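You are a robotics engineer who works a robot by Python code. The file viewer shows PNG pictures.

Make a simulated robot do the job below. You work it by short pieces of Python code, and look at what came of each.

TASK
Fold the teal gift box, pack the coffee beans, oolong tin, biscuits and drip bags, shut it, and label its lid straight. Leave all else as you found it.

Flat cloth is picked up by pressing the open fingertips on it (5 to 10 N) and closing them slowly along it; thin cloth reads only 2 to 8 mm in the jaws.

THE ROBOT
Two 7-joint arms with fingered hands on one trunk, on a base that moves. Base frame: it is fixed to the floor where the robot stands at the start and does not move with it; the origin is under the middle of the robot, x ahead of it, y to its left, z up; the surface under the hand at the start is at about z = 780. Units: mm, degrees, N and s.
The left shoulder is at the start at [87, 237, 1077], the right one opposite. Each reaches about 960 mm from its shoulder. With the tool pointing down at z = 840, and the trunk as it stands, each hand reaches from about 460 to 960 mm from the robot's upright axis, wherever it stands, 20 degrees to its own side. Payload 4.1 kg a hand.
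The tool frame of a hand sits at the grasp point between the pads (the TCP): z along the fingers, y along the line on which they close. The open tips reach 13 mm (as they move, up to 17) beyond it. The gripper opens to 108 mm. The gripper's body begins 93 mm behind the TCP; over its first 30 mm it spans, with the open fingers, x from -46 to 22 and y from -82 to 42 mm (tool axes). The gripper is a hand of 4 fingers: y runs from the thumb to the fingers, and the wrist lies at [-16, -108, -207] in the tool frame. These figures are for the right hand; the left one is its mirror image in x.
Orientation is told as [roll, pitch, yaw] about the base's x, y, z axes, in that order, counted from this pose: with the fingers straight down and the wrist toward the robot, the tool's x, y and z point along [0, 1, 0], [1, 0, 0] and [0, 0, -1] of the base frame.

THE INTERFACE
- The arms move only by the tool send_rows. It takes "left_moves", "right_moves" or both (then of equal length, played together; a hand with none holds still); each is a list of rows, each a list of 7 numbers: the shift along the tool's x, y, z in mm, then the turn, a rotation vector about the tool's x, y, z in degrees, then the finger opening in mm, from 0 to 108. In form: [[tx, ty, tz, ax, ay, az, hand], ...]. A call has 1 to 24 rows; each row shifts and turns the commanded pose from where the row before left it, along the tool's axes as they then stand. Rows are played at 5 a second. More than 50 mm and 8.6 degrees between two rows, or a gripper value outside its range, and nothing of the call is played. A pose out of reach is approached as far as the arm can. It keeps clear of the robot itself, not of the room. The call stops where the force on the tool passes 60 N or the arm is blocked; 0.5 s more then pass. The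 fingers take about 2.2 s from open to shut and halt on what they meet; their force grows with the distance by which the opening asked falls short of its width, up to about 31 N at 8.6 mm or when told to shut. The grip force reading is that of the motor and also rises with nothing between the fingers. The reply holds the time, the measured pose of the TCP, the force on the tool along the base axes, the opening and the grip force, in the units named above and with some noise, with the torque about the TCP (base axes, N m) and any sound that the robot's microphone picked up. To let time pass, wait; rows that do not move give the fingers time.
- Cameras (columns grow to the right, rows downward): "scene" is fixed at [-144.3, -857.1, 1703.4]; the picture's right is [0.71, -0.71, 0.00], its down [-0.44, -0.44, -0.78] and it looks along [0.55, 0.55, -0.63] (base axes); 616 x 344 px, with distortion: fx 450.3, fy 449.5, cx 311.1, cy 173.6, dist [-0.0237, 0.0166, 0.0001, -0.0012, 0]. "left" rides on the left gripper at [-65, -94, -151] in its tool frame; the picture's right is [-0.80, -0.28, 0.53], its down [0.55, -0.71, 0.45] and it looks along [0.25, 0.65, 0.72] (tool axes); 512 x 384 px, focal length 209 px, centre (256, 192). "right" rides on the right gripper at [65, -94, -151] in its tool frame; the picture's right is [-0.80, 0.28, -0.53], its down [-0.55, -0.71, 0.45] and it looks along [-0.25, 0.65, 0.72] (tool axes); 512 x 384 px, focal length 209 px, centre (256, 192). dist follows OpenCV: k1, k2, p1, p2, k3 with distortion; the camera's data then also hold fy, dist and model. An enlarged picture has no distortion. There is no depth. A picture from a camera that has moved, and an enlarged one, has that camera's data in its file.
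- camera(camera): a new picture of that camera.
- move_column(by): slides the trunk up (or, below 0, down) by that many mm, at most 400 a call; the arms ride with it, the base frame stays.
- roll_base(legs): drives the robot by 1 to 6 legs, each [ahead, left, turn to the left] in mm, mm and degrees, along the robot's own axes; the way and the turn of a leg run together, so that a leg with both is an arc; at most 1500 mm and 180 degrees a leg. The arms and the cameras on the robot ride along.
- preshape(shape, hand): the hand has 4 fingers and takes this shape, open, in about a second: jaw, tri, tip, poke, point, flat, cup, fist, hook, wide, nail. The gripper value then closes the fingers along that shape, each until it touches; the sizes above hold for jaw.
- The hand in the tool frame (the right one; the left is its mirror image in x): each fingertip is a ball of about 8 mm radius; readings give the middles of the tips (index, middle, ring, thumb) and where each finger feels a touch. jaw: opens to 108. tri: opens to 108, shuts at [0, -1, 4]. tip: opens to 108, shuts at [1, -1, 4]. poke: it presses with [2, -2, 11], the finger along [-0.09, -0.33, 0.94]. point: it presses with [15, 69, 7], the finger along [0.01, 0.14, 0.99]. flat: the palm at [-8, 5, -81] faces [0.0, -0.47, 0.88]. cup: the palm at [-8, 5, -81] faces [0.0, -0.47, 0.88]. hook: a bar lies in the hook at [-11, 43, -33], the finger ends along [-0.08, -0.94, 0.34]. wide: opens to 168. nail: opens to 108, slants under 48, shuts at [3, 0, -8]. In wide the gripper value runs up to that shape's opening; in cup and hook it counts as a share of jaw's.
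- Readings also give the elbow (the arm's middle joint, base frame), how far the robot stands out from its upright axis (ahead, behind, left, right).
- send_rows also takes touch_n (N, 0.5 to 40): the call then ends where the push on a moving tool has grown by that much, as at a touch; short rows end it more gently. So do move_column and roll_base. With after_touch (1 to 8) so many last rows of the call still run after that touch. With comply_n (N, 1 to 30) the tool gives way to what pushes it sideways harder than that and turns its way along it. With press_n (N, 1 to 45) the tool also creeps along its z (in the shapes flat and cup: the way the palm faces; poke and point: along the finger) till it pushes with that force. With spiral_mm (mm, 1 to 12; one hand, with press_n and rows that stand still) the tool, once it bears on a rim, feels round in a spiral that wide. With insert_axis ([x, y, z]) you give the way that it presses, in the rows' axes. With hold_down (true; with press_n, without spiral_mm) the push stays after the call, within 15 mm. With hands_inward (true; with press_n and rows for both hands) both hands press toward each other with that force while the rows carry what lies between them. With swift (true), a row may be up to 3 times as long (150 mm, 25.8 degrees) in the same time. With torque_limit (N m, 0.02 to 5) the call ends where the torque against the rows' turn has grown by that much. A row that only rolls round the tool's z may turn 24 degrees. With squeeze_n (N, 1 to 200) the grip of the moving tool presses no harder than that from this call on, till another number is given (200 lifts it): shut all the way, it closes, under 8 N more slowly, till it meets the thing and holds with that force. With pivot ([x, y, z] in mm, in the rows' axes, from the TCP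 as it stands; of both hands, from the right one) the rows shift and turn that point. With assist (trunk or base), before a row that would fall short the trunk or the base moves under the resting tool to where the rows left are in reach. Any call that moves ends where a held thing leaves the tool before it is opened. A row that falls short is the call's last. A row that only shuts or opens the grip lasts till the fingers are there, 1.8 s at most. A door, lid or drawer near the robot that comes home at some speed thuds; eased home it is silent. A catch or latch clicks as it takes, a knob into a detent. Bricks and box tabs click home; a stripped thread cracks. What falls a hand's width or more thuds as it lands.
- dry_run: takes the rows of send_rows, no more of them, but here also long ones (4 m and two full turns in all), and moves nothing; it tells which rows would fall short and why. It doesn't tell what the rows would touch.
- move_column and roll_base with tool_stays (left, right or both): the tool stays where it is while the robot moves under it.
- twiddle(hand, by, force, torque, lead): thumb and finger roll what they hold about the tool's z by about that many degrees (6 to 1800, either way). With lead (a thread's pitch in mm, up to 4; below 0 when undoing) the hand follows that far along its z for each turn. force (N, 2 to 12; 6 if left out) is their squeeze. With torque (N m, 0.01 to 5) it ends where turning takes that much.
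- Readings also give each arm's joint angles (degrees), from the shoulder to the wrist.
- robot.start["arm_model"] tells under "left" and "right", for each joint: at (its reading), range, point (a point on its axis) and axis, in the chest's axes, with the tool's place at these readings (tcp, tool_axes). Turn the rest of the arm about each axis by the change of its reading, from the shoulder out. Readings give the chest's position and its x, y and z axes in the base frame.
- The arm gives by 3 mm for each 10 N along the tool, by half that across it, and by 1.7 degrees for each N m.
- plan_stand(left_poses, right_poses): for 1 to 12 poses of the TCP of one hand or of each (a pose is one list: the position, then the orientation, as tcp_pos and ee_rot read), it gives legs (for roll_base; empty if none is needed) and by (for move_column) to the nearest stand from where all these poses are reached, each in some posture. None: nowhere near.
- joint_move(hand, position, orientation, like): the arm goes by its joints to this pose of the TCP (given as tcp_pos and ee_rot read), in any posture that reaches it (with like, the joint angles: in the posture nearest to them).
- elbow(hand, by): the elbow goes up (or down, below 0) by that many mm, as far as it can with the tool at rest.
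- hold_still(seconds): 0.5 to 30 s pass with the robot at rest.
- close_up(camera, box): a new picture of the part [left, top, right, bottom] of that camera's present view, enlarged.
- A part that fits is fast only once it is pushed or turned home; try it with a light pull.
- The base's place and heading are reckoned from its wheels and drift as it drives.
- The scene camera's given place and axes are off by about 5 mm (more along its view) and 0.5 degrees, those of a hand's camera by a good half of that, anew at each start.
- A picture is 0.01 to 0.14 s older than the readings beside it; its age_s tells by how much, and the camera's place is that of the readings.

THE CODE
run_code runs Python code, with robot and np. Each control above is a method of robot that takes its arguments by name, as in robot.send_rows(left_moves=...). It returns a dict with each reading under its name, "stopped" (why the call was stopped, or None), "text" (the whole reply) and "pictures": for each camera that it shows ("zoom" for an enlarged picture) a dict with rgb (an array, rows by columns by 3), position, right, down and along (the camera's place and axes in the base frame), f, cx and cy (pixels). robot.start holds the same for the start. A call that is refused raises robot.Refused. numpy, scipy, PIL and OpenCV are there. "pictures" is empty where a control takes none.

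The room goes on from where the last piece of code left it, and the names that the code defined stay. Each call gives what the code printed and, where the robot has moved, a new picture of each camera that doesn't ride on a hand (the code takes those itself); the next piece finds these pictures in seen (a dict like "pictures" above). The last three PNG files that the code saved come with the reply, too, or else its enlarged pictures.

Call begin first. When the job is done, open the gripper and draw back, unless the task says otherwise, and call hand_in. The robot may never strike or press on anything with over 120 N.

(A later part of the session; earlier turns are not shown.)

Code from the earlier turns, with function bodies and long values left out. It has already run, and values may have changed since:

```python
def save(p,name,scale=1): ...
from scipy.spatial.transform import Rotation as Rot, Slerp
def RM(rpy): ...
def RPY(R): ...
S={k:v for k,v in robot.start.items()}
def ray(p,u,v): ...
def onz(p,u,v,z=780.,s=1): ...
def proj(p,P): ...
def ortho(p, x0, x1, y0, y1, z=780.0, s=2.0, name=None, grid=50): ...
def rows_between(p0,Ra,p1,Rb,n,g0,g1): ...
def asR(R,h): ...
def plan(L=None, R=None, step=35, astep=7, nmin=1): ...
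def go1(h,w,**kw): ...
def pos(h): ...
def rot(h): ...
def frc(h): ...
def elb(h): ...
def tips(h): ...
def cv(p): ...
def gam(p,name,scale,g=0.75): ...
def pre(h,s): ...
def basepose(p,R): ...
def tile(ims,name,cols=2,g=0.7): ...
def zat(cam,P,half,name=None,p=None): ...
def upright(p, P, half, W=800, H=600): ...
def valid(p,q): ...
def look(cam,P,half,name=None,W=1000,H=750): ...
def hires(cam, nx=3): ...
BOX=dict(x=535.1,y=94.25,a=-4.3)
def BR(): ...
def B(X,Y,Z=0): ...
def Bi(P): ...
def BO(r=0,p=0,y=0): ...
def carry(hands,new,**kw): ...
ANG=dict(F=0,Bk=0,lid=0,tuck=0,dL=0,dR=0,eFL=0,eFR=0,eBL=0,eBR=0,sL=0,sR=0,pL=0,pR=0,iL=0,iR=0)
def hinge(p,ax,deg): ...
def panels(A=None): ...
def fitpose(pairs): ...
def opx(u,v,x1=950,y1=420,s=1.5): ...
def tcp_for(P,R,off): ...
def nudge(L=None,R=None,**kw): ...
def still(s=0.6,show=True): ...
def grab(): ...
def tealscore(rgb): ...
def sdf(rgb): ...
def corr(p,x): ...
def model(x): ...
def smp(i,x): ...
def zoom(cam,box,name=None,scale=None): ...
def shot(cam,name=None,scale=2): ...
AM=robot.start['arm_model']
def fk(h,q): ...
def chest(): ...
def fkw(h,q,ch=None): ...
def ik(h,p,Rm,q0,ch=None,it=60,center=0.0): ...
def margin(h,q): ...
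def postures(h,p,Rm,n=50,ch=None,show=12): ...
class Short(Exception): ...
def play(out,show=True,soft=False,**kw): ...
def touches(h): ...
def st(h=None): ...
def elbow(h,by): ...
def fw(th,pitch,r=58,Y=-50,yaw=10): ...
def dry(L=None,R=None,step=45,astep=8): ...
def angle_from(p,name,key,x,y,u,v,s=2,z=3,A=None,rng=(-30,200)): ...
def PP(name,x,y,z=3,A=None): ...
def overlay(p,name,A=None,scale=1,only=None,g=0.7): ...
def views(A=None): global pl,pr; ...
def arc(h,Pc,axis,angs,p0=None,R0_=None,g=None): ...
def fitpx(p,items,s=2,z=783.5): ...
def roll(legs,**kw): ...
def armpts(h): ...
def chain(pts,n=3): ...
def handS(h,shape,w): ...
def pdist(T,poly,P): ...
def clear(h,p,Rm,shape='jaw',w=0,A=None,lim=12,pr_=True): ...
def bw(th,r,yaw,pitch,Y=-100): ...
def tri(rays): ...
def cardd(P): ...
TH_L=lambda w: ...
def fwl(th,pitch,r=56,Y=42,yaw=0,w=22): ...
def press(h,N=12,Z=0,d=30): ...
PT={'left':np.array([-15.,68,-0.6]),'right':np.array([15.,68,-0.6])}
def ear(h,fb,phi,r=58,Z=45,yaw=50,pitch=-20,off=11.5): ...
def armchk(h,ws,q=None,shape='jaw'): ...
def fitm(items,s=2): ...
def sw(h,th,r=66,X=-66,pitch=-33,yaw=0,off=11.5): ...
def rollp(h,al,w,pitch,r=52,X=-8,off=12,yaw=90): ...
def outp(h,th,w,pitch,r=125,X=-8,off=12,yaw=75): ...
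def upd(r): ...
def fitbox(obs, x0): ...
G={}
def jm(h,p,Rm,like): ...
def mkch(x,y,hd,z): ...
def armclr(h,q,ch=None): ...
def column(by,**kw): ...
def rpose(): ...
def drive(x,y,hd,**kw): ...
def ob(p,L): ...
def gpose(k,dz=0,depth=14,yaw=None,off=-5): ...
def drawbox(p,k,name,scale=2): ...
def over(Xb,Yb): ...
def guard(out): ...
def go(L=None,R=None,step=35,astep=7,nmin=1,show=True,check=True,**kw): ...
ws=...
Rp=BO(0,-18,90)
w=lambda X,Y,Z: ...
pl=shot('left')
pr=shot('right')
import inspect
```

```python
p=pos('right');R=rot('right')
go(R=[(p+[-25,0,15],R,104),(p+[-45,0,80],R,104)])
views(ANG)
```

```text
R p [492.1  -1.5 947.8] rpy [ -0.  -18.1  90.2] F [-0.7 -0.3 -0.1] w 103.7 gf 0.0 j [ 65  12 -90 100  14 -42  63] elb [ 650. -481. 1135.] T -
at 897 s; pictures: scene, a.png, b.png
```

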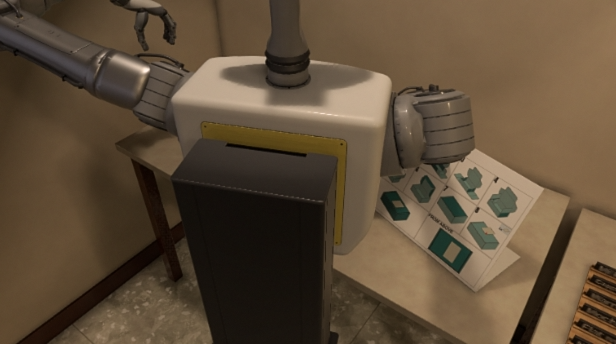

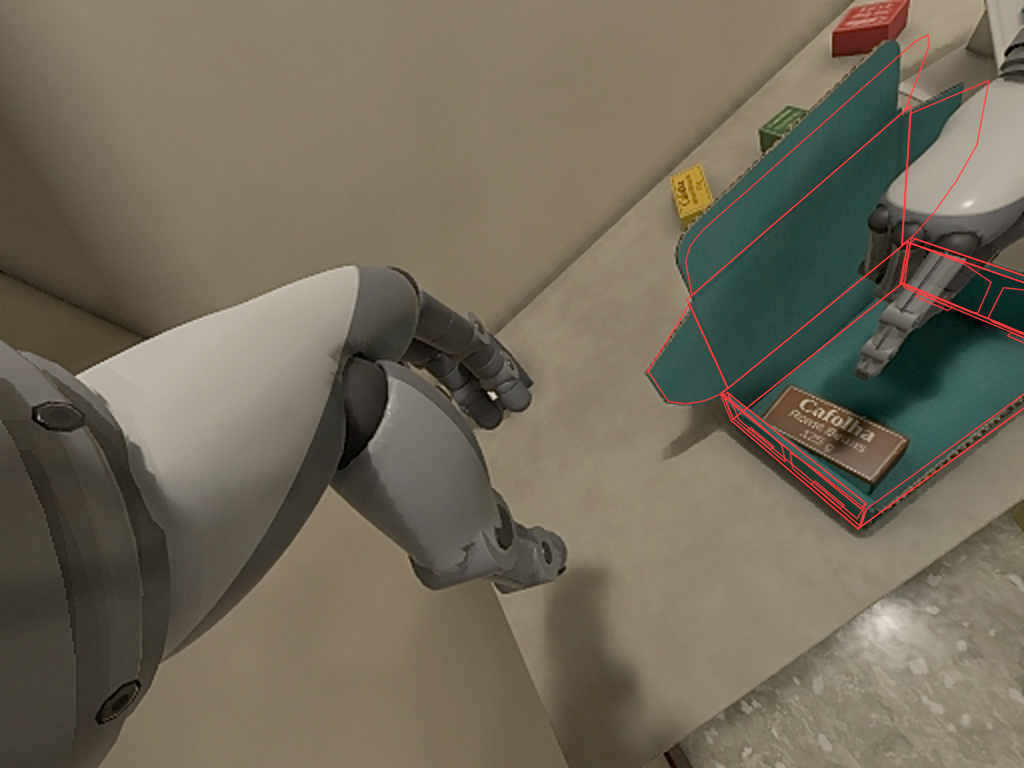

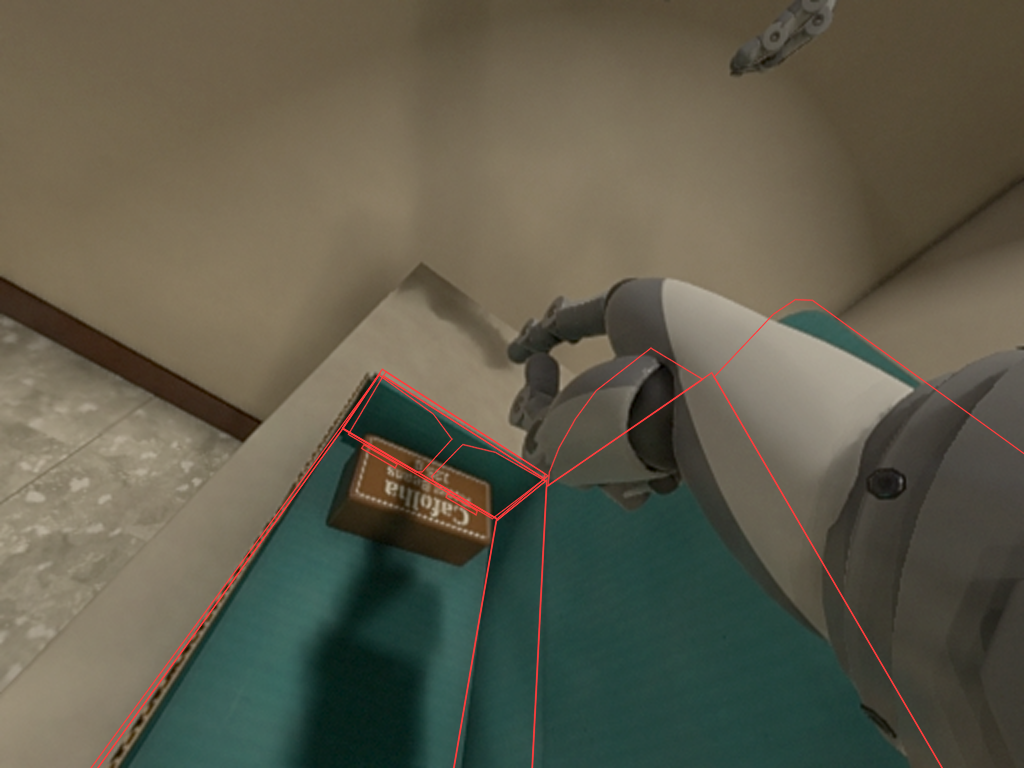

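```python
z1=look('left',B(-10,70,60),150,'a.png')
z2=look('right',B(-10,70,60),130,'b.png')
```

```text
at 897 s; pictures: a.png, b.png
```

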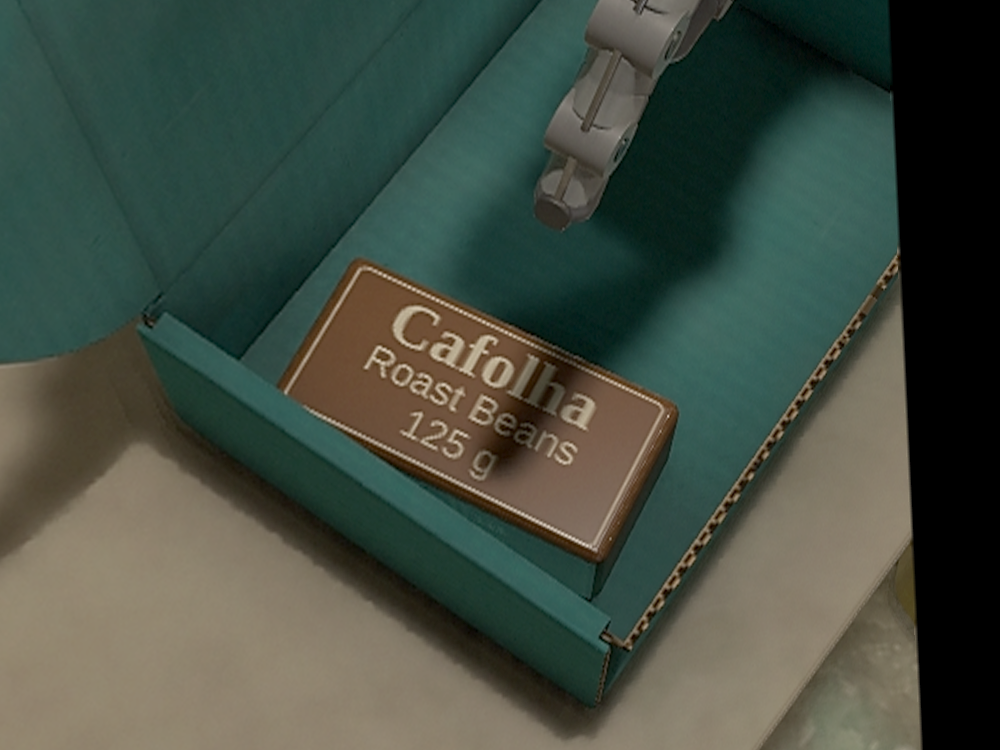

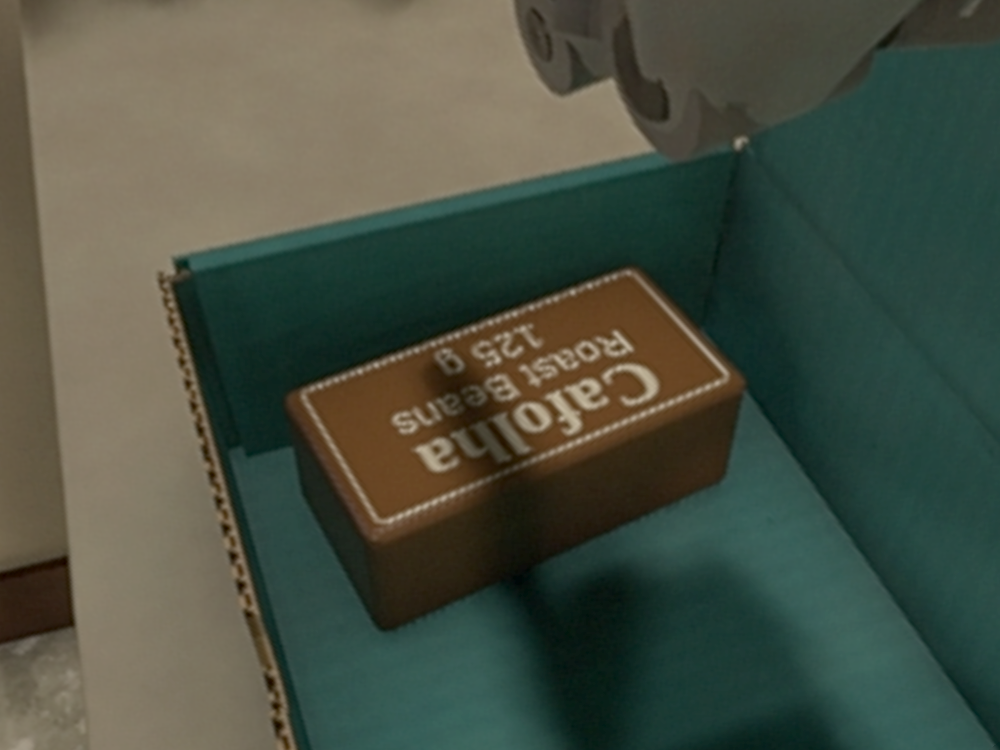

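```python
def t2(a,b):
    return tri([ray(z1,*a),ray(z2,*b)])
for n,a,b in [('bean BR top',(357,256),(748,383)),('bean FR top',(682,406),(373,541)),('bean FL top',(601,563),(283,398)),('wall in front',(610,619),(190,272)),('wall in back',(165,312),(735,150)),('front wall left top',(627,647),(163,275))]:
    try: print(n,t2(a,b))
    except Exception as e: print(n,e)
print(onz(z2,637,265,828), onz(z2,748,383,828), onz(z2,373,541,828), onz(z2,283,398,828))
print('floor corner', onz(z2,247,455,784), onz(z2,703,328,784), onz(z2,990,715,784), onz(z1,240,358,784), onz(z1,543,0,784))
print('front top', onz(z1,627,647,860), onz(z1,897,260,860), onz(z2,163,275,860), onz(z2,285,745,860))
```

```text
bean BR top (array([560.9 ,  53.61, 824.69]), [1.7, 1.7])
bean FR top (array([449.72,  31.57, 825.22]), [2.0, 2.0])
bean FL top (array([438.26,  86.67, 824.31]), [1.2, 1.2])
wall in front (array([421.85, 106.8 , 857.32]), [0.9, 0.9])
wall in back (array([580.5 , 113.71, 857.31]), [1.3, 1.3])
front wall left top (array([414.28, 109.8 , 855.52]), [1.5, 1.5])
[550.45 105.91 828.  ] [560.96  51.17 828.  ] [451.48  29.82 828.  ] [439.24  83.31 828.  ]
floor corner [426.6  105.61 784.  ] [582.05 115.85 784.  ] [593.41 -37.63 784.  ] [580.73  93.95 784.  ] [588.62 -81.83 784.  ]
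front top [412.34 110.75 860.  ] [419.64 -32.27 860.  ] [416.01 104.63 860.  ] [422.37 -34.25 860.  ]
at 897 s; pictures: none, as the robot has not moved
```

```python
BOX.update(x=505.5,y=-5.5,a=2.9)
print(PT)
R=rot('right');p=pos('right')
print(np.round((np.array(tips('right'))-p)@R,1))
```

```text
{'left': array([-15. ,  68. ,  -0.6]), 'right': array([15. , 68. , -0.6])}
[[ 15.1  65.9   0.1]
 [-11.2  -8.  -61. ]
 [-27.  -10.7 -68.1]
 [ 11.2  35.4 -28.7]]
at 897 s; pictures: none, as the robot has not moved
```

```python
for X,yaw,pit in [(-58,90,0),(-58,80,0),(-30,80,0),(0,70,0),(25,60,0),(35,55,0)]:
    Rm=BO(0,pit,yaw); p=tcp_for(B(X,104,40),Rm,PT['right'])
    print(X,yaw,p.round()); clear('right',p,Rm,'point',0,ANG,lim=18)
ws=[(tcp_for(B(X,104,Z),BO(0,pit,yaw),PT['right']),BO(0,pit,yaw),104) for X,Z,yaw,pit in [(-58,100,85,0),(-58,40,85,0),(-30,40,80,0),(0,40,70,0),(25,40,60,0)]]
armchk('right',ws,shape='point')
```

```text
-58 90 [461.  28. 819.]
  clr r idx/F:16 idx/eFL:11 idx/sL:14 idx/pL:16 idx/iL:5
-58 80 [449.  26. 819.]
  clr r idx/F:16 idx/eFL:11 idx/sL:14 idx/pL:16 idx/iL:5 thb/F:9
-30 80 [477.  28. 819.]
  clr r idx/eFL:11 idx/sL:14 idx/pL:16 idx/iL:5
0 70 [495.  29. 819.]
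  clr r idx/eBL:12 idx/eFL:12 idx/sL:14 idx/pL:16 idx/iL:5
25 60 [508.  32. 819.]
  clr r idx/eBL:11 idx/sL:14 idx/pL:16 idx/iL:5
35 55 [512.  35. 819.]
  clr r idx/eBL:11 idx/sL:14 idx/pL:16 idx/iL:5
   q [ 73  -2 -96  84  37 -47  59] e0.000 mg 21 card 135 tbl 217 lwall 537 bwall 365 elb [ 603. -384. 1169.]
   q [  68   -5 -100   76   33  -41   58] e0.000 mg 18 card 135 tbl 157 lwall 537 bwall 387 elb [ 581. -386. 1132.]
   q [ 67  -4 -98  75  32 -43  61] e0.000 mg 19 card 131 tbl 157 lwall 535 bwall 385 elb [ 583. -391. 1129.]
   q [ 65  -5 -96  74  28 -49  68] e0.000 mg 18 card 131 tbl 157 lwall 534 bwall 392 elb [ 576. -393. 1118.]
   q [ 63  -6 -94  71  25 -55  75] e0.000 mg 17 card 138 tbl 157 lwall 532 bwall 403 elb [ 565. -389. 1109.]
at 897 s; pictures: none, as the robot has not moved
```

```python
PTr=np.array([15.1,65.9,0.1])
def wp(X,Y,Z,yaw,pit=0): 
    Rm=BO(0,pit,yaw); return (tcp_for(B(X,Y,Z),Rm,PTr),Rm,104)
go(R=[wp(-56,100,130,88),wp(-56,105,70,88)])
print(Bi(np.array(tips('right'))).round(1))
z1=look('left',B(-50,100,60),70,'a.png')
z2=look('right',B(-50,100,60),70,'b.png')
```

```text
R p [458.9  30.8 849.4] rpy [ 0.   0.2 90.6] F [-0.8 -0.1  0.5] w 103.7 gf 0.0 j [ 72  -3 -98  80  38 -42  55] elb [ 596. -382. 1160.] T -
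[[-57.2 105.   69.1]
 [-33.9  30.4 130.4]
 [-18.2  27.1 137.5]
 [-54.5  74.5  98. ]]
at 898 s; pictures: scene, a.png, b.png
```

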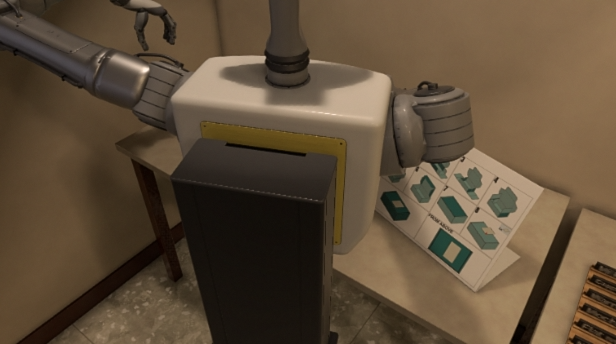

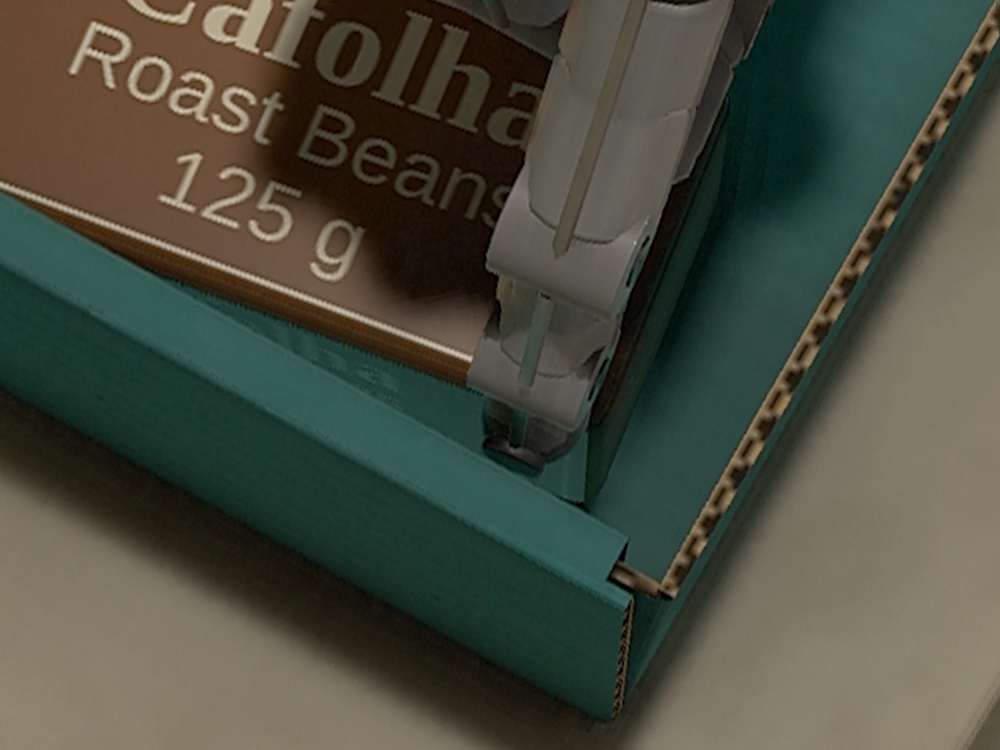

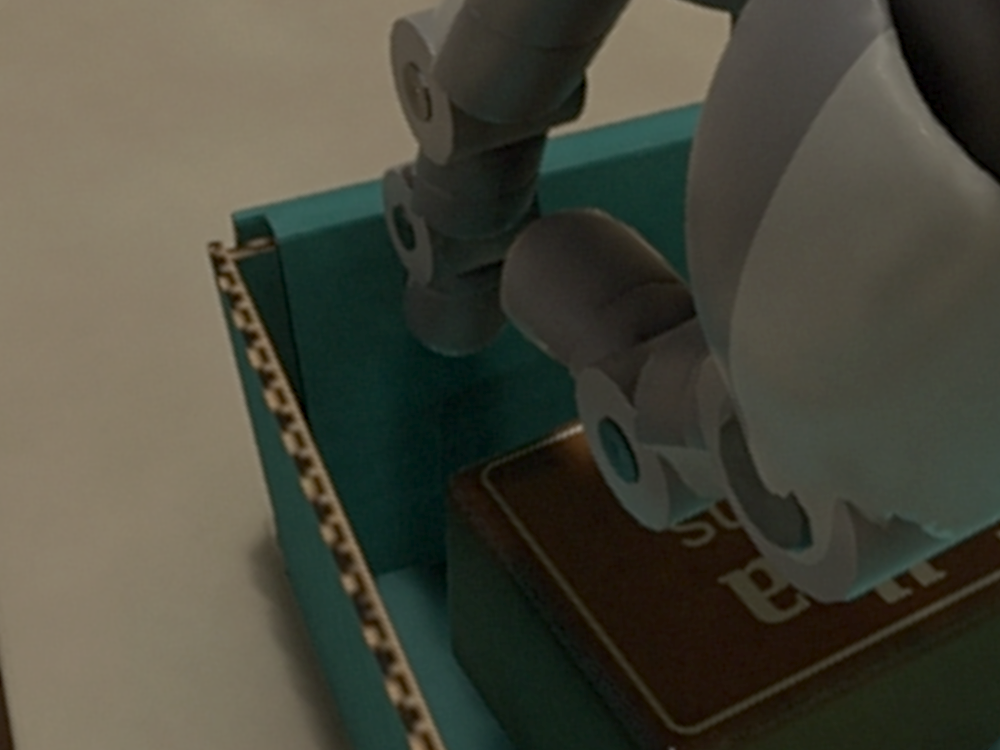

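```python
r=go(R=[wp(-55,106,38,88)],step=5,touch_n=3)
print(Bi(np.array(tips('right')))[0].round(1), r['stopped'] if r else None)
if Bi(np.array(tips('right')))[0][2]<42:
    r=go(R=[wp(-25,106,38,80),wp(0,106,38,70)],step=6,touch_n=3)
    print(Bi(np.array(tips('right')))[0].round(1))
z1=look('left',B(-10,70,60),130,'a.png')
z2=look('right',B(-10,70,60),130,'b.png')
```

```text
R p [462.4  32.7 818.3] rpy [ 0.2 -0.3 91.2] F [-0.5 -0.1 -0.2] w 0.0 gf 0.0 j [  69   -4 -100   75   36  -38   54] elb [ 581. -388. 1136.] T  [[14.5, 60.4, -8.3], -, -, -]
[-54.1 109.3  39. ] None
R p [495.5  32.7 819. ] rpy [-0.2  0.  72.9] F [ 0.4 -0.2 -0.8] w 103.7 gf 0.0 j [ 65  -5 -97  73  28 -49  68] elb [ 575. -391. 1120.] T  [[11.1, 59.8, -7.6], -, -, -]
[  1.  105.9  39. ]
at 902 s; pictures: scene, a.png, b.png
```

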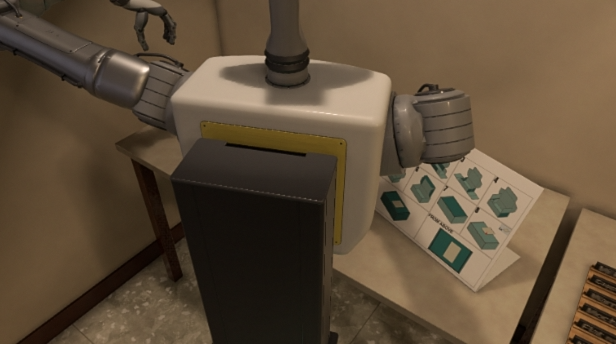

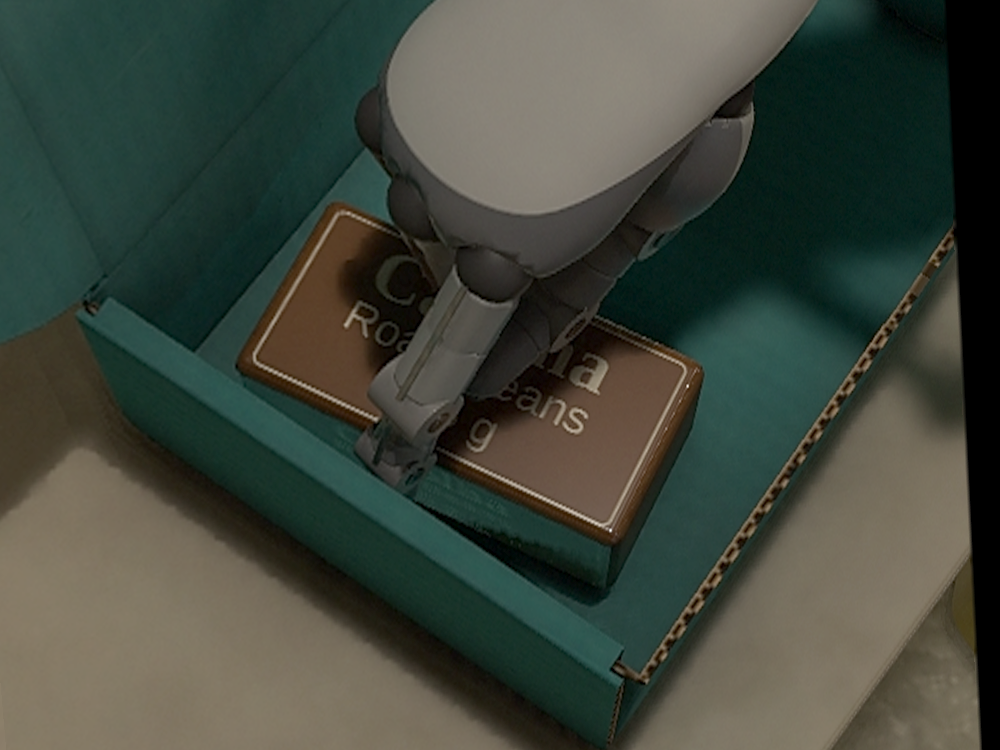

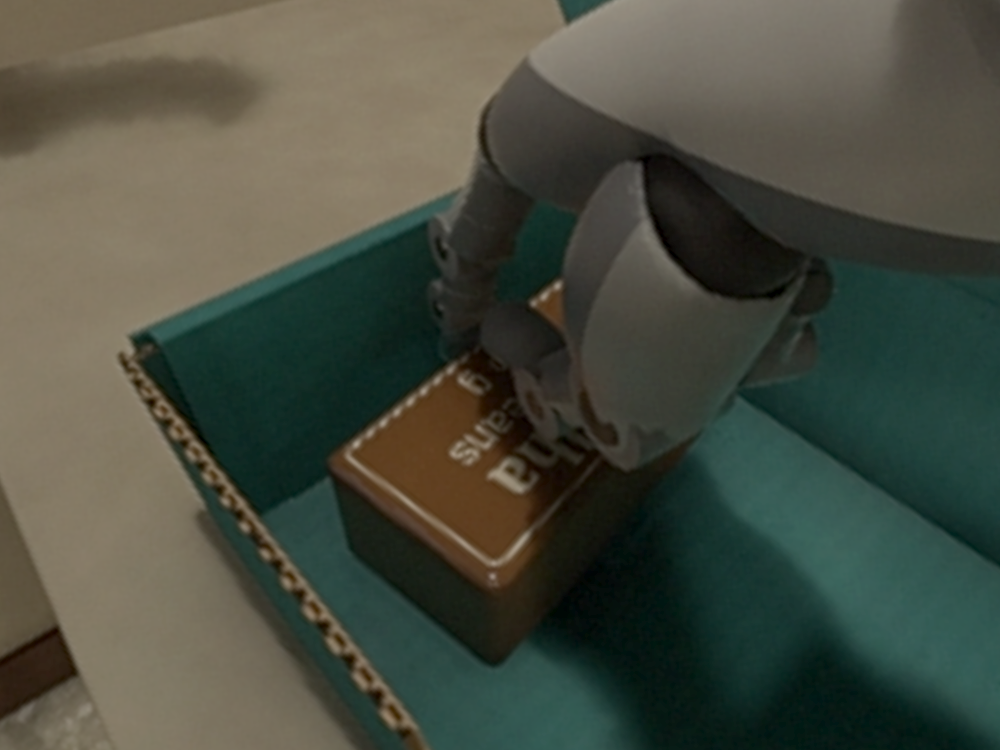

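```python
r=go(R=[wp(25,106,38,58),wp(40,105.5,38,50)],step=6,touch_n=3)
print(Bi(np.array(tips('right')))[0].round(1))
go(R=[wp(40,107,60,50),wp(30,100,110,55),wp(-20,60,190,70)],step=20)
z1=look('left',B(-10,70,60),130,'a.png')
z2=look('right',B(-10,70,60),130,'b.png')
```

```text
R p [512.3  39.5 816.8] rpy [ 0.1  0.2 52.6] F [ 0.5  0.4 -0.3] w 103.7 gf 0.1 j [ 66  -9 -97  68  26 -60  87] elb [ 555. -373. 1121.] T -
[ 40.9 104.5  36.7]
R p [477.3 -13.9 970.5] rpy [-0.2 -0.2 73.1] F [ 0.1  0.1 -0.3] w 103.7 gf 0.0 j [ 82   7 -92 103  36 -63  79] elb [ 647. -407. 1233.] T -
at 906 s; pictures: scene, a.png, b.png
```

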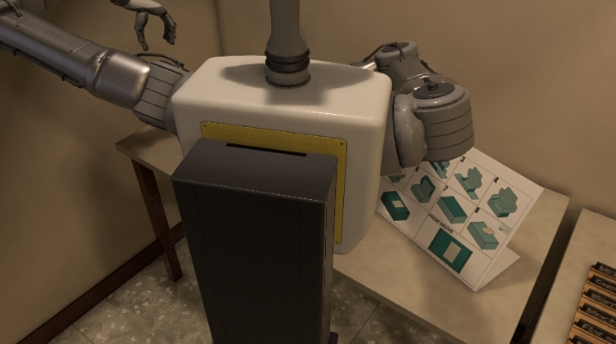

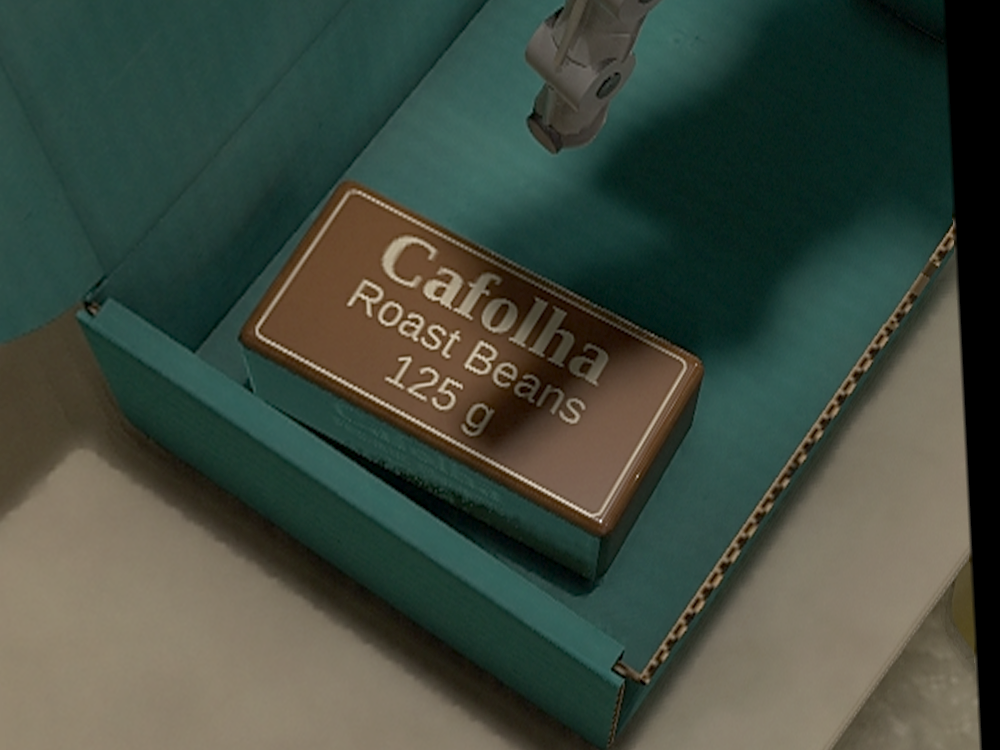

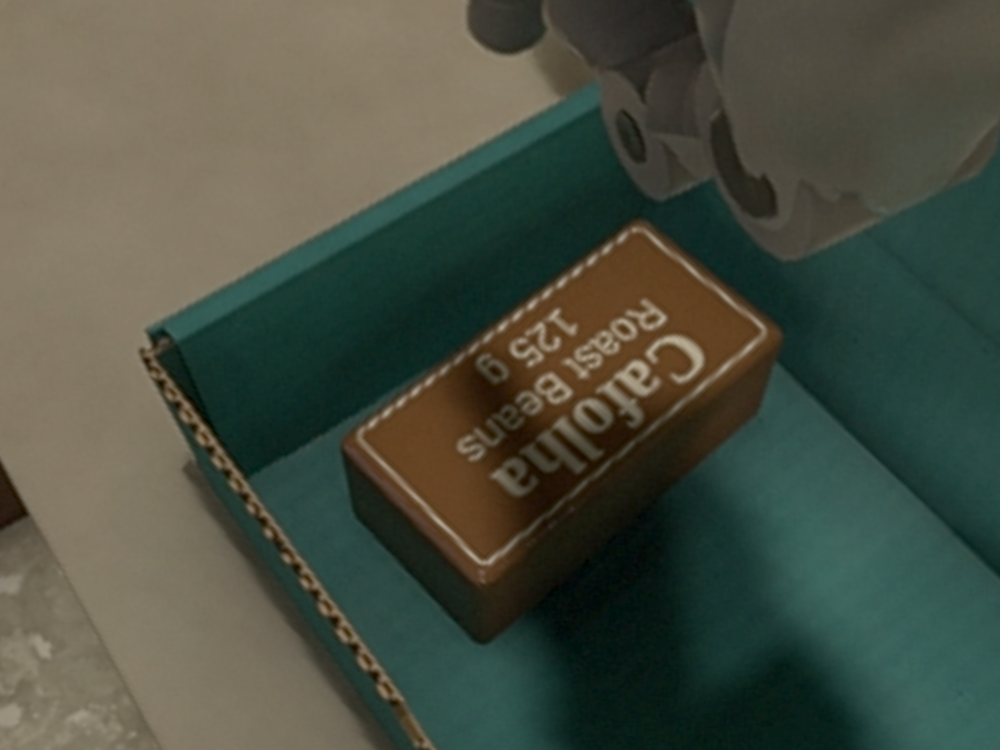

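```python
for n,a,b in [('BR',(345,179),(785,335)),('FR',(705,360),(483,590)),('FL',(605,539),(341,443)),('BL',(237,340),(641,216)),('wallF',(626,654),(170,340))]:
    P,e=t2(a,b); print(n,Bi(P).round(1),e)
```

```text
BR [65.  40.6 45.2] [2.0, 2.0]
FR [-47.5  29.5  45.6] [1.6, 1.6]
FL [-52.8  86.3  44.4] [2.3, 2.3]
BL [59.6 96.8 46.1] [2.5, 2.5]
wallF [-78.2 117.5  79. ] [1.9, 1.9]
at 906 s; pictures: none, as the robot has not moved
```

```python
G['beansB']=[6,63.3,5.6]
print(rpose())
g=G['ool']
ws=[((480,-60,1150),(0,0,60),70),((620,-200,1175),(0,-5,30),70),((860,-268,1000),(0,-12,-5),70),((880,-266,808),(0,-12,-5),70)]
q=armchk('right',ws)
ws=[((480,-60,1150),(0,0,60),70),(B(5,0,200),BO(0,-12,0),70),(B(5,10,31),BO(0,-12,0),70),(B(30,22,31),BO(0,-12,0),70)]
q=armchk('right',ws)
```

```text
(np.float64(165.695252087619), np.float64(-450.5221564314239), 23.83)
   q [ 95  15 -76 118  55 -83  89] e0.000 mg 26 card 238 tbl 488 lwall 650 bwall 302 elb [ 666. -419. 1346.]
   q [ 90  36 -75 134  53 -99 108] e0.000 mg 10 card 234 tbl 506 lwall 804 bwall 251 elb [ 717. -556. 1359.]
   q [ 74  38 -89 103  32 -92 117] e0.000 mg 23 card 103 tbl 319 lwall 811 bwall 132 elb [ 719. -605. 1251.]
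   q [ 62  26 -99  76  20 -74 122] e0.000 mg 41 card -3 tbl 127 lwall 809 bwall 112 elb [ 680. -568. 1143.]
   q [ 95  15 -76 118  55 -83  89] e0.000 mg 26 card 238 tbl 488 lwall 650 bwall 302 elb [ 666. -419. 1346.]
   q [  86  -13  -93   82   45 -108  135] e0.000 mg 7 card 233 tbl 299 lwall 566 bwall 423 elb [ 545. -310. 1230.]
   q [  70  -23 -111   55   40  -90  134] e0.102 mg 0 card 240 tbl 127 lwall 556 bwall 481 elb [ 482. -316. 1135.]
   q [  68  -23 -109   47   36  -87  129] e0.155 mg 0 card 237 tbl 125 lwall 543 bwall 456 elb [ 479. -320. 1125.]
at 906 s; pictures: none, as the robot has not moved
```

```python
def chh(x,y,hd,z=1298):
    a=np.radians(hd); C=np.array([[np.cos(a),-np.sin(a),0],[np.sin(a),np.cos(a),0],[0,0,1]]); return np.array([x,y,z],float),C
print(chest()[0], fkw('right',S['right_joint angles'])[2].round())
def armS(pts): return np.array(chain([np.r_[pts[k],rr] for k,rr in ((2,65),(3,72),(4,55),(5,55),(6,48))],6))
def boxd(sp,A=None):
    PN=panels(A or ANG); P=Bi(sp[:,:3]); return min((pdist(T,poly,P)-sp[:,3]).min() for k,(T,poly) in PN.items() if not k.startswith('slot'))
def evalst(h,ch,ws,q,tag=''):
    out=[]
    for p,Rm in ws:
        Rm=asR(Rm,h); q,e,pts=ik(h,np.array(p,float),Rm,q,ch,it=80); al=armS(pts)
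        print('   ',tag,q.round().astype(int),'e%.3f'%e,'mg',round(margin(h,q)),'card',round((cardd(al[:,:3])-al[:,3]).min()),'box',round(boxd(al)),'elb',pts[3].round())
    return q
q0=np.array([60,25,-80,90,0,-50,90.])
for stx in [(166,-200,10),(166,-150,0),(150,-250,23.8),(100,-100,0)]:
    print(stx); ch=chh(*stx)
    evalst('right',ch,[((880,-266,808),(0,-12,-5)),((700,-266,1000),(0,-12,-5)),((500,-150,1150),(0,-12,20)),(B(5,10,31),BO(0,-12,0))],q0)
```

```text
[ 167.31 -444.09 1298.2 ] [[ 294. -570. 1299.]
 [ 341. -623. 1317.]
 [ 437. -565. 1295.]
 [ 645. -404. 1234.]
 [ 592. -315. 1198.]
 [ 458. -124. 1179.]
 [ 468.  -93. 1135.]]
(166, -200, 10)
     [ 44  38 -78  87   2 -66 101] e0.000 mg 49 card 17 box 99 elb [ 575. -552. 1087.]
     [  45   47  -74  139    7 -109  101] e0.000 mg 5 card 79 box 131 elb [ 573. -602. 1125.]
     [  97   35  -88  144   50 -115  141] e0.682 mg 0 card 280 box 180 elb [ 670. -418. 1391.]
     [  74   -7 -123  105   31 -104  155] e0.000 mg 11 card 209 box 38 elb [ 582. -221. 1155.]
(166, -150, 0)
     [ 48  32 -81  81   3 -59  96] e0.000 mg 55 card 27 box 99 elb [ 534. -525. 1089.]
     [  49   46  -76  135    8 -100   96] e0.000 mg 9 card 133 box 131 elb [ 518. -604. 1139.]
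     [  85   36  -84  144   38 -115  123] e0.680 mg 0 card 220 box 165 elb [ 626. -479. 1319.]
     [  64   -5 -120  106   16 -106  140] e0.000 mg 9 card 180 box 51 elb [ 556. -274. 1104.]
(150, -250, 23.8)
     [ 38  48 -74  93   2 -71 107] e0.000 mg 44 card 6 box 99 elb [ 615. -568. 1097.]
     [  39   54  -69  142    7 -114  107] e0.000 mg 1 card 46 box 131 elb [ 622. -596. 1130.]
     [ 101   40  -90  144   59 -115  152] e0.674 mg 0 card 312 box 192 elb [ 689. -370. 1425.]
     [  76   -1 -121  105   39 -102  161] e0.000 mg 11 card 229 box 23 elb [ 592. -192. 1174.]
(100, -100, 0)
     [ 52  32 -81  68   8 -46  92] e0.000 mg 55 card 45 box 95 elb [ 483. -468. 1106.]
     [ 52  54 -75 128  14 -84  95] e0.000 mg 16 card 193 box 131 elb [ 444. -591. 1187.]
     [  56   38  -61  144   28 -115   86] e0.480 mg 0 card 187 box 167 elb [ 498. -501. 1159.]
     [ 40  10 -99 104 -11 -99 106] e0.000 mg 16 card 227 box 51 elb [ 420. -350. 1004.]
at 906 s; pictures: none, as the robot has not moved
```

```python
def sweep(h,ch,p,Rm,q0,n=12,pr=True):
    Rm=asR(Rm,h); p=np.array(p,float); q,e,pts=ik(h,p,Rm,q0,ch,it=80); res=[]
    if e>2e-3: print('   no ik',round(e,3)); return []
    for sg in (-1,1):
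        qq=q.copy(); prev=None
        for i in range(n):
            pc,Rc,pts,axs=fkw(h,qq,ch); al=armS(pts)
            res.append((pts[3][2],margin(h,qq),(cardd(al[:,:3])-al[:,3]).min(),boxd(al),qq.copy(),pts[3]))
            J=np.vstack([np.cross(axs,pc-pts).T/300,axs.T]); nv=np.linalg.svd(J)[2][-1]
            if prev is None: nv=nv*sg*np.sign(nv[2])
            elif nv@prev<0: nv=-nv
            prev=nv; qq,e,pts=ik(h,p,Rm,qq+nv*15,ch,it=20)
            if e>2e-3: break
    res.sort(key=lambda r:r[0])
    if pr: print('   ',' | '.join(f'{r[5].round().astype(int).tolist()} m{r[1]:.0f} c{r[2]:.0f} b{r[3]:.0f}' for r in res[::3]))
    return res
for stx in [(166,-150,0),(100,-50,0),(120,20,-10),(166,-444,23.8)]:
    print(stx); ch=chh(*stx)
    sweep('right',ch,(880,-266,808),(0,-12,-5),q0)
    sweep('right',ch,B(5,10,31),BO(0,-12,0),q0)
```

```text
(166, -150, 0)
    [404, -341, 956] m19 c61 b49 | [429, -417, 967] m32 c52 b77 | [398, -233, 986] m0 c60 b-0 | [511, -517, 1057] m52 c30 b99 | [555, -526, 1121] m56 c26 b99 | [609, -490, 1215] m26 c31 b99 | [635, -409, 1282] m0 c48 b99 | [635, -409, 1282] m0 c48 b99
    [261, -329, 920] m19 c335 b51 | [173, -286, 933] m12 c408 b51 | [398, -350, 952] m13 c224 b51 | [439, -346, 974] m10 c199 b51 | [534, -301, 1064] m7 c169 b51 | [569, -214, 1178] m12 c232 b46 | [544, -141, 1254] m0 c328 b51
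(100, -50, 0)
    [394, -293, 985] m28 c61 b34 | [397, -228, 992] m16 c61 b2 | [415, -387, 1016] m45 c56 b71 | [441, -430, 1060] m54 c51 b85 | [472, -450, 1113] m60 c49 b92 | [518, -437, 1191] m36 c50 b97 | [552, -385, 1251] m7 c55 b98 | [558, -367, 1263] m0 c57 b98
    [169, -281, 914] m26 c408 b51 | [261, -332, 928] m29 c338 b51 | [64, -162, 950] m8 c408 b51 | [43, -112, 979] m0 c408 b51 | [435, -346, 1022] m16 c223 b51 | [523, -284, 1128] m16 c212 b51 | [545, -167, 1237] m6 c303 b51 | [537, -134, 1260] m0 c340 b51
(120, 20, -10)
    [393, -254, 1002] m25 c61 b19 | [402, -196, 1009] m15 c61 b-13 | [402, -340, 1029] m41 c61 b56 | [421, -381, 1069] m49 c57 b73 | [446, -401, 1116] m54 c55 b84 | [485, -395, 1185] m34 c55 b91 | [517, -357, 1235] m8 c59 b93 | [526, -339, 1247] m0 c61 b93
    [132, -249, 915] m31 c408 b51 | [66, -160, 928] m19 c408 b51 | [264, -337, 949] m30 c342 b51 | [28, -23, 991] m0 c408 b51 | [396, -351, 1029] m22 c258 b51 | [498, -294, 1134] m20 c232 b51 | [537, -172, 1238] m4 c305 b51 | [534, -130, 1262] m0 c346 b51
(166, -444, 23.8)
    [484, -495, 976] m18 c35 b93 | [447, -445, 986] m6 c51 b80 | [559, -558, 1000] m34 c12 b99 | [635, -584, 1068] m38 c-5 b99 | [674, -573, 1129] m40 c-7 b99 | [697, -516, 1222] m23 c8 b99 | [677, -442, 1279] m0 c38 b99 | [677, -441, 1279] m0 c38 b99
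   no ik 0.107
at 906 s; pictures: none, as the robot has not moved
```

```python
ql=np.array([60,25,80,90,0,-50,-90.])
print(AM['left']['range'], S['left_joint angles'])
ch=chest()
o=postures('left',(880,-280,808),(0,-12,-5),n=30,show=4)
ql=o[0][1]
sweep('left',ch,(880,-280,808),(0,-12,-5),ql)
sweep('left',ch,(880,-280,808),(0,0,-5),ql)
_=sweep('left',ch,B(5,10,31),BO(0,-12,0),ql)
```

```text
[[-66.0, 170.0], [-23.0, 147.0], [-147.0, 147.0], [2.0, 144.0], [-164.0, 164.0], [-115.0, 115.0], [-172.0, 172.0]] [51.3, 103.2, -48.5, 102.1, 118.1, -53.8, -22.9]
33 [  65   10 -101   57   13  -31   91] [ 474.  -86. 1132.]
30 [ 55   7 -80  57  11 -35  67] [ 443. -100. 1078.]
25 [ 47   2 -61  55   7 -38  49] [ 420. -133. 1041.]
24 [ 46   1 -60  55   7 -39  47] [ 418. -136. 1039.]
    [399, -208, 1015] m13 c79 b7 | [398, -263, 1022] m3 c79 b30 | [434, -110, 1063] m29 c79 b-38 | [474, -86, 1132] m33 c79 b-20 | [498, -95, 1176] m28 c79 b-20 | [522, -133, 1224] m6 c79 b18
    [439, -222, 1056] m9 c81 b20 | [446, -177, 1064] m18 c81 b-4 | [462, -137, 1091] m24 c81 b-3 | [495, -115, 1158] m29 c81 b-4 | [515, -130, 1202] m26 c81 b19 | [529, -167, 1238] m1 c81 b57
    [32, -65, 952] m24 c434 b51 | [24, 44, 1021] m26 c434 b51 | [55, 116, 1091] m29 c434 b51 | [105, 158, 1154] m32 c434 b51 | [147, 174, 1193] m33 c434 b51 | [224, 178, 1248] m24 c434 b51 | [308, 156, 1288] m0 c434 b51 | [308, 156, 1288] m0 c434 b51
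at 906 s; pictures: none, as the robot has not moved
```

```python
drive(-130,-451,23.83)
st()
def RP(x,y,z):
    x0,y0,h0=rpose(); a=np.radians(h0); return np.array([x0+x*np.cos(a)-y*np.sin(a),y0+x*np.sin(a)+y*np.cos(a),z])
hd=rpose()[2]
o=postures('left',RP(470,300,1000),(0,0,hd-20),n=30,show=6)
o2=postures('right',RP(640,-216,1060),(0,-12,hd-5),n=30,show=6)
print(RP(470,300,1000),RP(640,-216,1060))
```

```text
robot [-122. -449.] 23.0 [644.0, 289.0, 681.0, 309.0] None
L p [ 184.3  270.9 1179.8] rpy [  0.   -0.2 -10.3] F [-0.1  0.7 -0.8] w 59.2 gf 0.0 j [ 51 103 -48 102 118 -54 -23] elb [-236.  164. 1404.] T -
R p [190.5 -13.9 971.7] rpy [-0.1 -0.3 72.8] F [-0.3 -1.3  0.5] w 103.7 gf 0.1 j [ 82   7 -92 103  36 -63  79] elb [ 359. -410. 1236.] T -
18 [  15   73  -17  126 -120   64 -154] [-214.  167. 1189.]
16 [  56   90  -71  128 -123   42 -133] [-170.  188. 1343.]
16 [  71   90  -88  128 -126   39 -127] [-153.  186. 1373.]
14 [  11   67  -11  126 -121   69 -158] [-216.  153. 1151.]
3 [   9   17    4  141   29 -111    1] [-113.  -62.  941.]
2 [ 58  91 -93 142  21 -43  77] [-179.  187. 1344.]
26 [  84   67  -87  114 -138   64  -93] [ 403. -765. 1374.]
20 [ 34  42 -36 124  16 -92  60] [ 334. -748. 1081.]
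19 [ 114   56 -128  113 -139   48  -65] [ 388. -667. 1500.]
19 [ 37  48 -42 125  18 -89  66] [ 347. -767. 1112.]
19 [  47   57  -37  115 -145   81 -120] [ 378. -789. 1197.]
19 [ 30  30 -25 122   9 -96  46] [ 301. -696. 1026.]
[ 193.01   10.76 1000.  ] [ 551.32 -397.61 1060.  ]
at 909 s; pictures: scene
```

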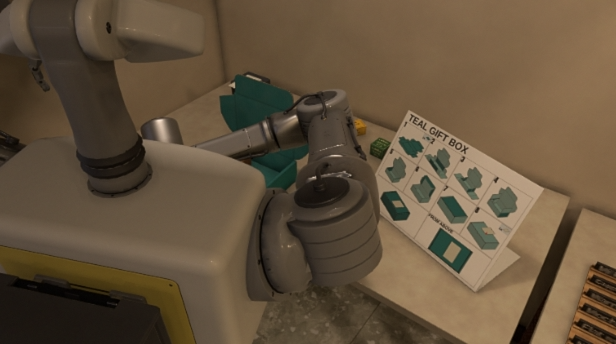

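```python
ch=chh(100,-50,0)
for P_,rp in [((480,250,980),(0,0,-75)),((500,280,980),(0,0,-50)),((480,250,980),(0,-15,-75))]:
    print(P_,rp); o=postures('left',P_,rp,n=30,ch=ch,show=6)
```

```text
(480, 250, 980) (0, 0, -75)
3 [ -3  45   7 141  82 -95 -31] [ 180.  462. 1029.]
3 [ -1  79 -14 141  88 -56 -28] [ 192.  563. 1216.]
2 [  97   93 -145  126  -28   14   80] [ 302.  536. 1418.]
1 [ 35  97 -62 143  90 -31 -27] [ 243.  564. 1348.]
0 [   1   27   16  141   77 -115  -34] [207. 371. 963.]
0 [ 93 -10 132 142 105 115 -15] [ 538.   33. 1272.]
(500, 280, 980) (0, 0, -50)
6 [  90  100 -141  137   16   -9   51] [ 256.  550. 1409.]
4 [  94   98 -143  125  -46    4  116] [ 270.  546. 1414.]
2 [ -4  92 -25 142  63 -35   8] [ 185.  573. 1296.]
1 [-10  60   1 143  69 -70  -7] [ 143.  522. 1109.]
1 [   0   23   19  143   62 -112  -23] [197. 346. 949.]
1 [ -7  41  10 143  67 -91 -14] [ 155.  447. 1014.]
(480, 250, 980) (0, -15, -75)
25 [  6  93 -45 119 -36  32  83] [ 203.  572. 1298.]
21 [ 32  98 -79 123 -18  25  65] [ 230.  566. 1344.]
21 [ 33  99 -79 123 -17  25  65] [ 230.  566. 1345.]
19 [ 44  99 -93 125 -12  24  59] [ 238.  564. 1357.]
9 [ 36 100 -64 135 136 -24 -73] [ 235.  563. 1363.]
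8 [-13  66   3 136 101 -60 -45] [ 137.  539. 1142.]
at 909 s; pictures: none, as the robot has not moved
```

```python
for P_,rp in [((620,190,1180),(0,0,-80)),((620,190,1180),(0,0,-60))]:
    print(P_,rp); o=postures('left',P_,rp,n=40,ch=ch,show=9)
```

```text
(620, 190, 1180) (0, 0, -80)
38 [ 100   85 -107  106  -39   50  116] [ 359.  502. 1447.]
21 [ 51  74 -27 123 110 -75 -20] [ 374.  519. 1284.]
21 [ 52  74 -29 123 111 -74 -21] [ 372.  520. 1291.]
21 [ 80  86 -67 123 122 -56 -30] [ 354.  519. 1403.]
16 [ 41  53  -5 123 100 -99 -15] [ 410.  464. 1167.]
6 [-49 141  51 110 156 -43 -59] [ 339.  436. 1528.]
1 [-43 146  22 106   3  42  83] [ 342.  418. 1545.]
1 [  41   40    5  123   95 -114  -13] [ 435.  403. 1114.]
0 [-66 136  55 100 -26  48 106] [ 343.  473. 1472.]
(620, 190, 1180) (0, 0, -60)
23 [ 91  88 -92 111 -58  45 149] [ 340.  519. 1426.]
14 [ 39  57  -7 130  89 -92   5] [ 389.  482. 1173.]
13 [ 125   86 -124  131  115  -31   -9] [ 326.  488. 1510.]
13 [ 44  73 -22 131  95 -74   4] [ 359.  525. 1263.]
13 [ 45  73 -22 131  95 -74   4] [ 359.  525. 1264.]
13 [ 45  74 -23 131  95 -73   4] [ 358.  527. 1270.]
12 [ 76  89 -66 132 103 -50   0] [ 332.  530. 1399.]
11 [-48 136  51 122 130 -31 -19] [ 313.  462. 1518.]
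7 [-40 140  42 121 141 -27 -28] [ 314.  438. 1545.]
at 909 s; pictures: none, as the robot has not moved
```

```python
hd=rpose()[2]
pre('right','jaw')
w=(RP(590,-216,1000),(0,-12,hd-5),70)
armchk('right',[w])
go(R=[w])
w=(RP(520,240,1180),(0,0,hd-80),40)
armchk('left',[w])
go(L=[w])
```

```text
right jaw w 101.1 [[8.9, 61.4, 3.0], [-8.8, 51.7, 5.2], [-27.5, 58.5, 0.7], [-5.9, -52.5, 4.0]]
   q [ 63  67 -92 131  12 -74 106] e0.000 mg 13 card 166 tbl 319 lwall 1015 bwall 482 elb [ 390. -804. 1272.]
R p [ 501.3 -417.6 1001.8] rpy [ -0.1 -12.   17.9] F [ 0.3 -0.2  0.4] w 71.1 gf 0.1 j [ 61  67 -90 132  12 -76 105] elb [ 390. -810. 1265.] T -
   q [ 63  81 -45 124 116 -65 -24] e0.000 mg 20 card 588 tbl - lwall 382 bwall 721 elb [-105.  186. 1347.]
L p [ 262.6  -23.4 1178.7] rpy [  0.2   0.2 -57.2] F [-0.8  0.2 -0.1] w 39.5 gf 0.0 j [ 63  82 -46 124 116 -64 -24] elb [-108.  184. 1348.] T -
at 917 s; pictures: scene
```

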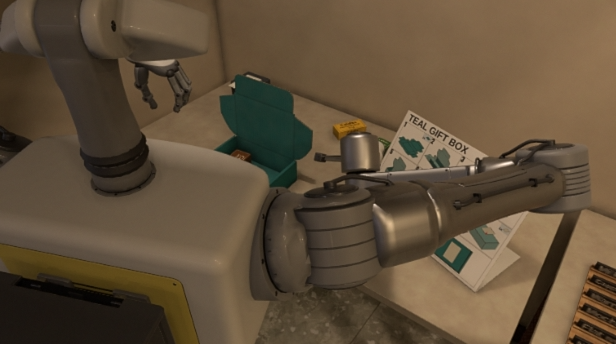

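```python
elbow('left',-170); elbow('right',-130)
roll([[0,0,-23.0]])
drive(-122,-50,0)
st()
```

```text
L p [ 262.8  -23.3 1178.8] rpy [  0.2   0.2 -57.1] F [-0.4 -0.8 -0.8] w 39.4 gf 0.1 j [ 42  57  -8 124 102 -94 -15] elb [ -51.  159. 1186.] T -
R p [ 501.6 -417.8 1001.7] rpy [  0.  -11.9  17.9] F [-0.8 -0.1  0.4] w 71.1 gf 0.1 j [ 36  56 -58 131  11 -84  82] elb [ 344. -814. 1135.] T -
robot [-124. -449.] 0.1 [654.0, 289.0, 614.0, 594.0] None
robot [-116.  -55.] 0.3 [654.0, 289.0, 612.0, 596.0] None
L p [ 402.4  181.6 1178.5] rpy [  0.2   0.5 -80.2] F [ 0.1  0.2 -0.5] w 39.4 gf 0.1 j [ 42  57  -8 124 102 -94 -15] elb [ 184.  471. 1186.] T -
R p [ 469.4 -273.8 1001.1] rpy [  0.1 -11.8  -5.1] F [ 1.  -0.2  0.9] w 71.1 gf 0.0 j [ 36  56 -58 131  11 -84  82] elb [ 164. -577. 1134.] T -
at 924 s; pictures: scene
```

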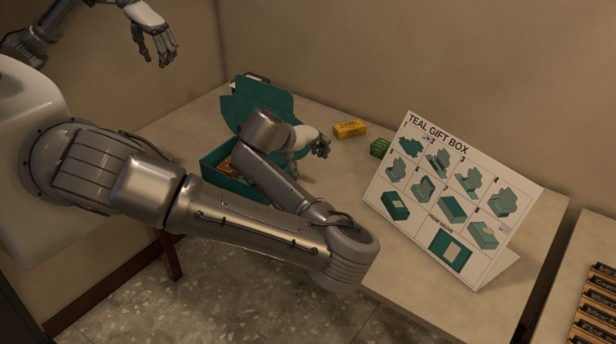

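```python
go(R=[((500,-270,1070),(0,-12,-5),75)])
drive(100,-55,0.3)
w=[((800,-266,1040),(0,-12,-5),75),((840,-266,930),(0,-12,-5),75)]
armchk('right',w+[((880,-266,808),(0,-12,-5),75)])
go(R=w[:1])
pr=shot('right'); drawbox(pr,'ool','b.png')
pl=shot('left'); overlay(pl,'a.png',ANG,2)
```

```text
R p [ 499.5 -267.6 1069.4] rpy [ -0.1 -11.8  -5.1] F [ 0.2 -0.1 -0.8] w 75.1 gf 0.0 j [ 44  57 -53 131  22 -88  79] elb [ 201. -568. 1175.] T -
robot [ 89. -51.] 0.3 [682.0, 289.0, 614.0, 589.0] None
   q [ 49  50 -55 111  22 -77  73] e0.000 mg 33 card 102 tbl 313 lwall 809 bwall 192 elb [ 441. -532. 1165.]
   q [ 45  43 -60  93  13 -63  74] e0.000 mg 51 card 87 tbl 249 lwall 809 bwall 152 elb [ 439. -497. 1116.]
   q [ 43  31 -63  66   6 -44  77] e0.000 mg 54 card 55 tbl 127 lwall 809 bwall 112 elb [ 445. -432. 1070.]
R p [ 802.3 -266.  1038.8] rpy [ -0.1 -11.7  -5.1] F [-0.   0.5 -0.2] w 75.5 gf 0.0 j [ 49  51 -55 112  22 -78  74] elb [ 444. -534. 1165.] T -
at 928 s; pictures: scene, b.png, a.png
```

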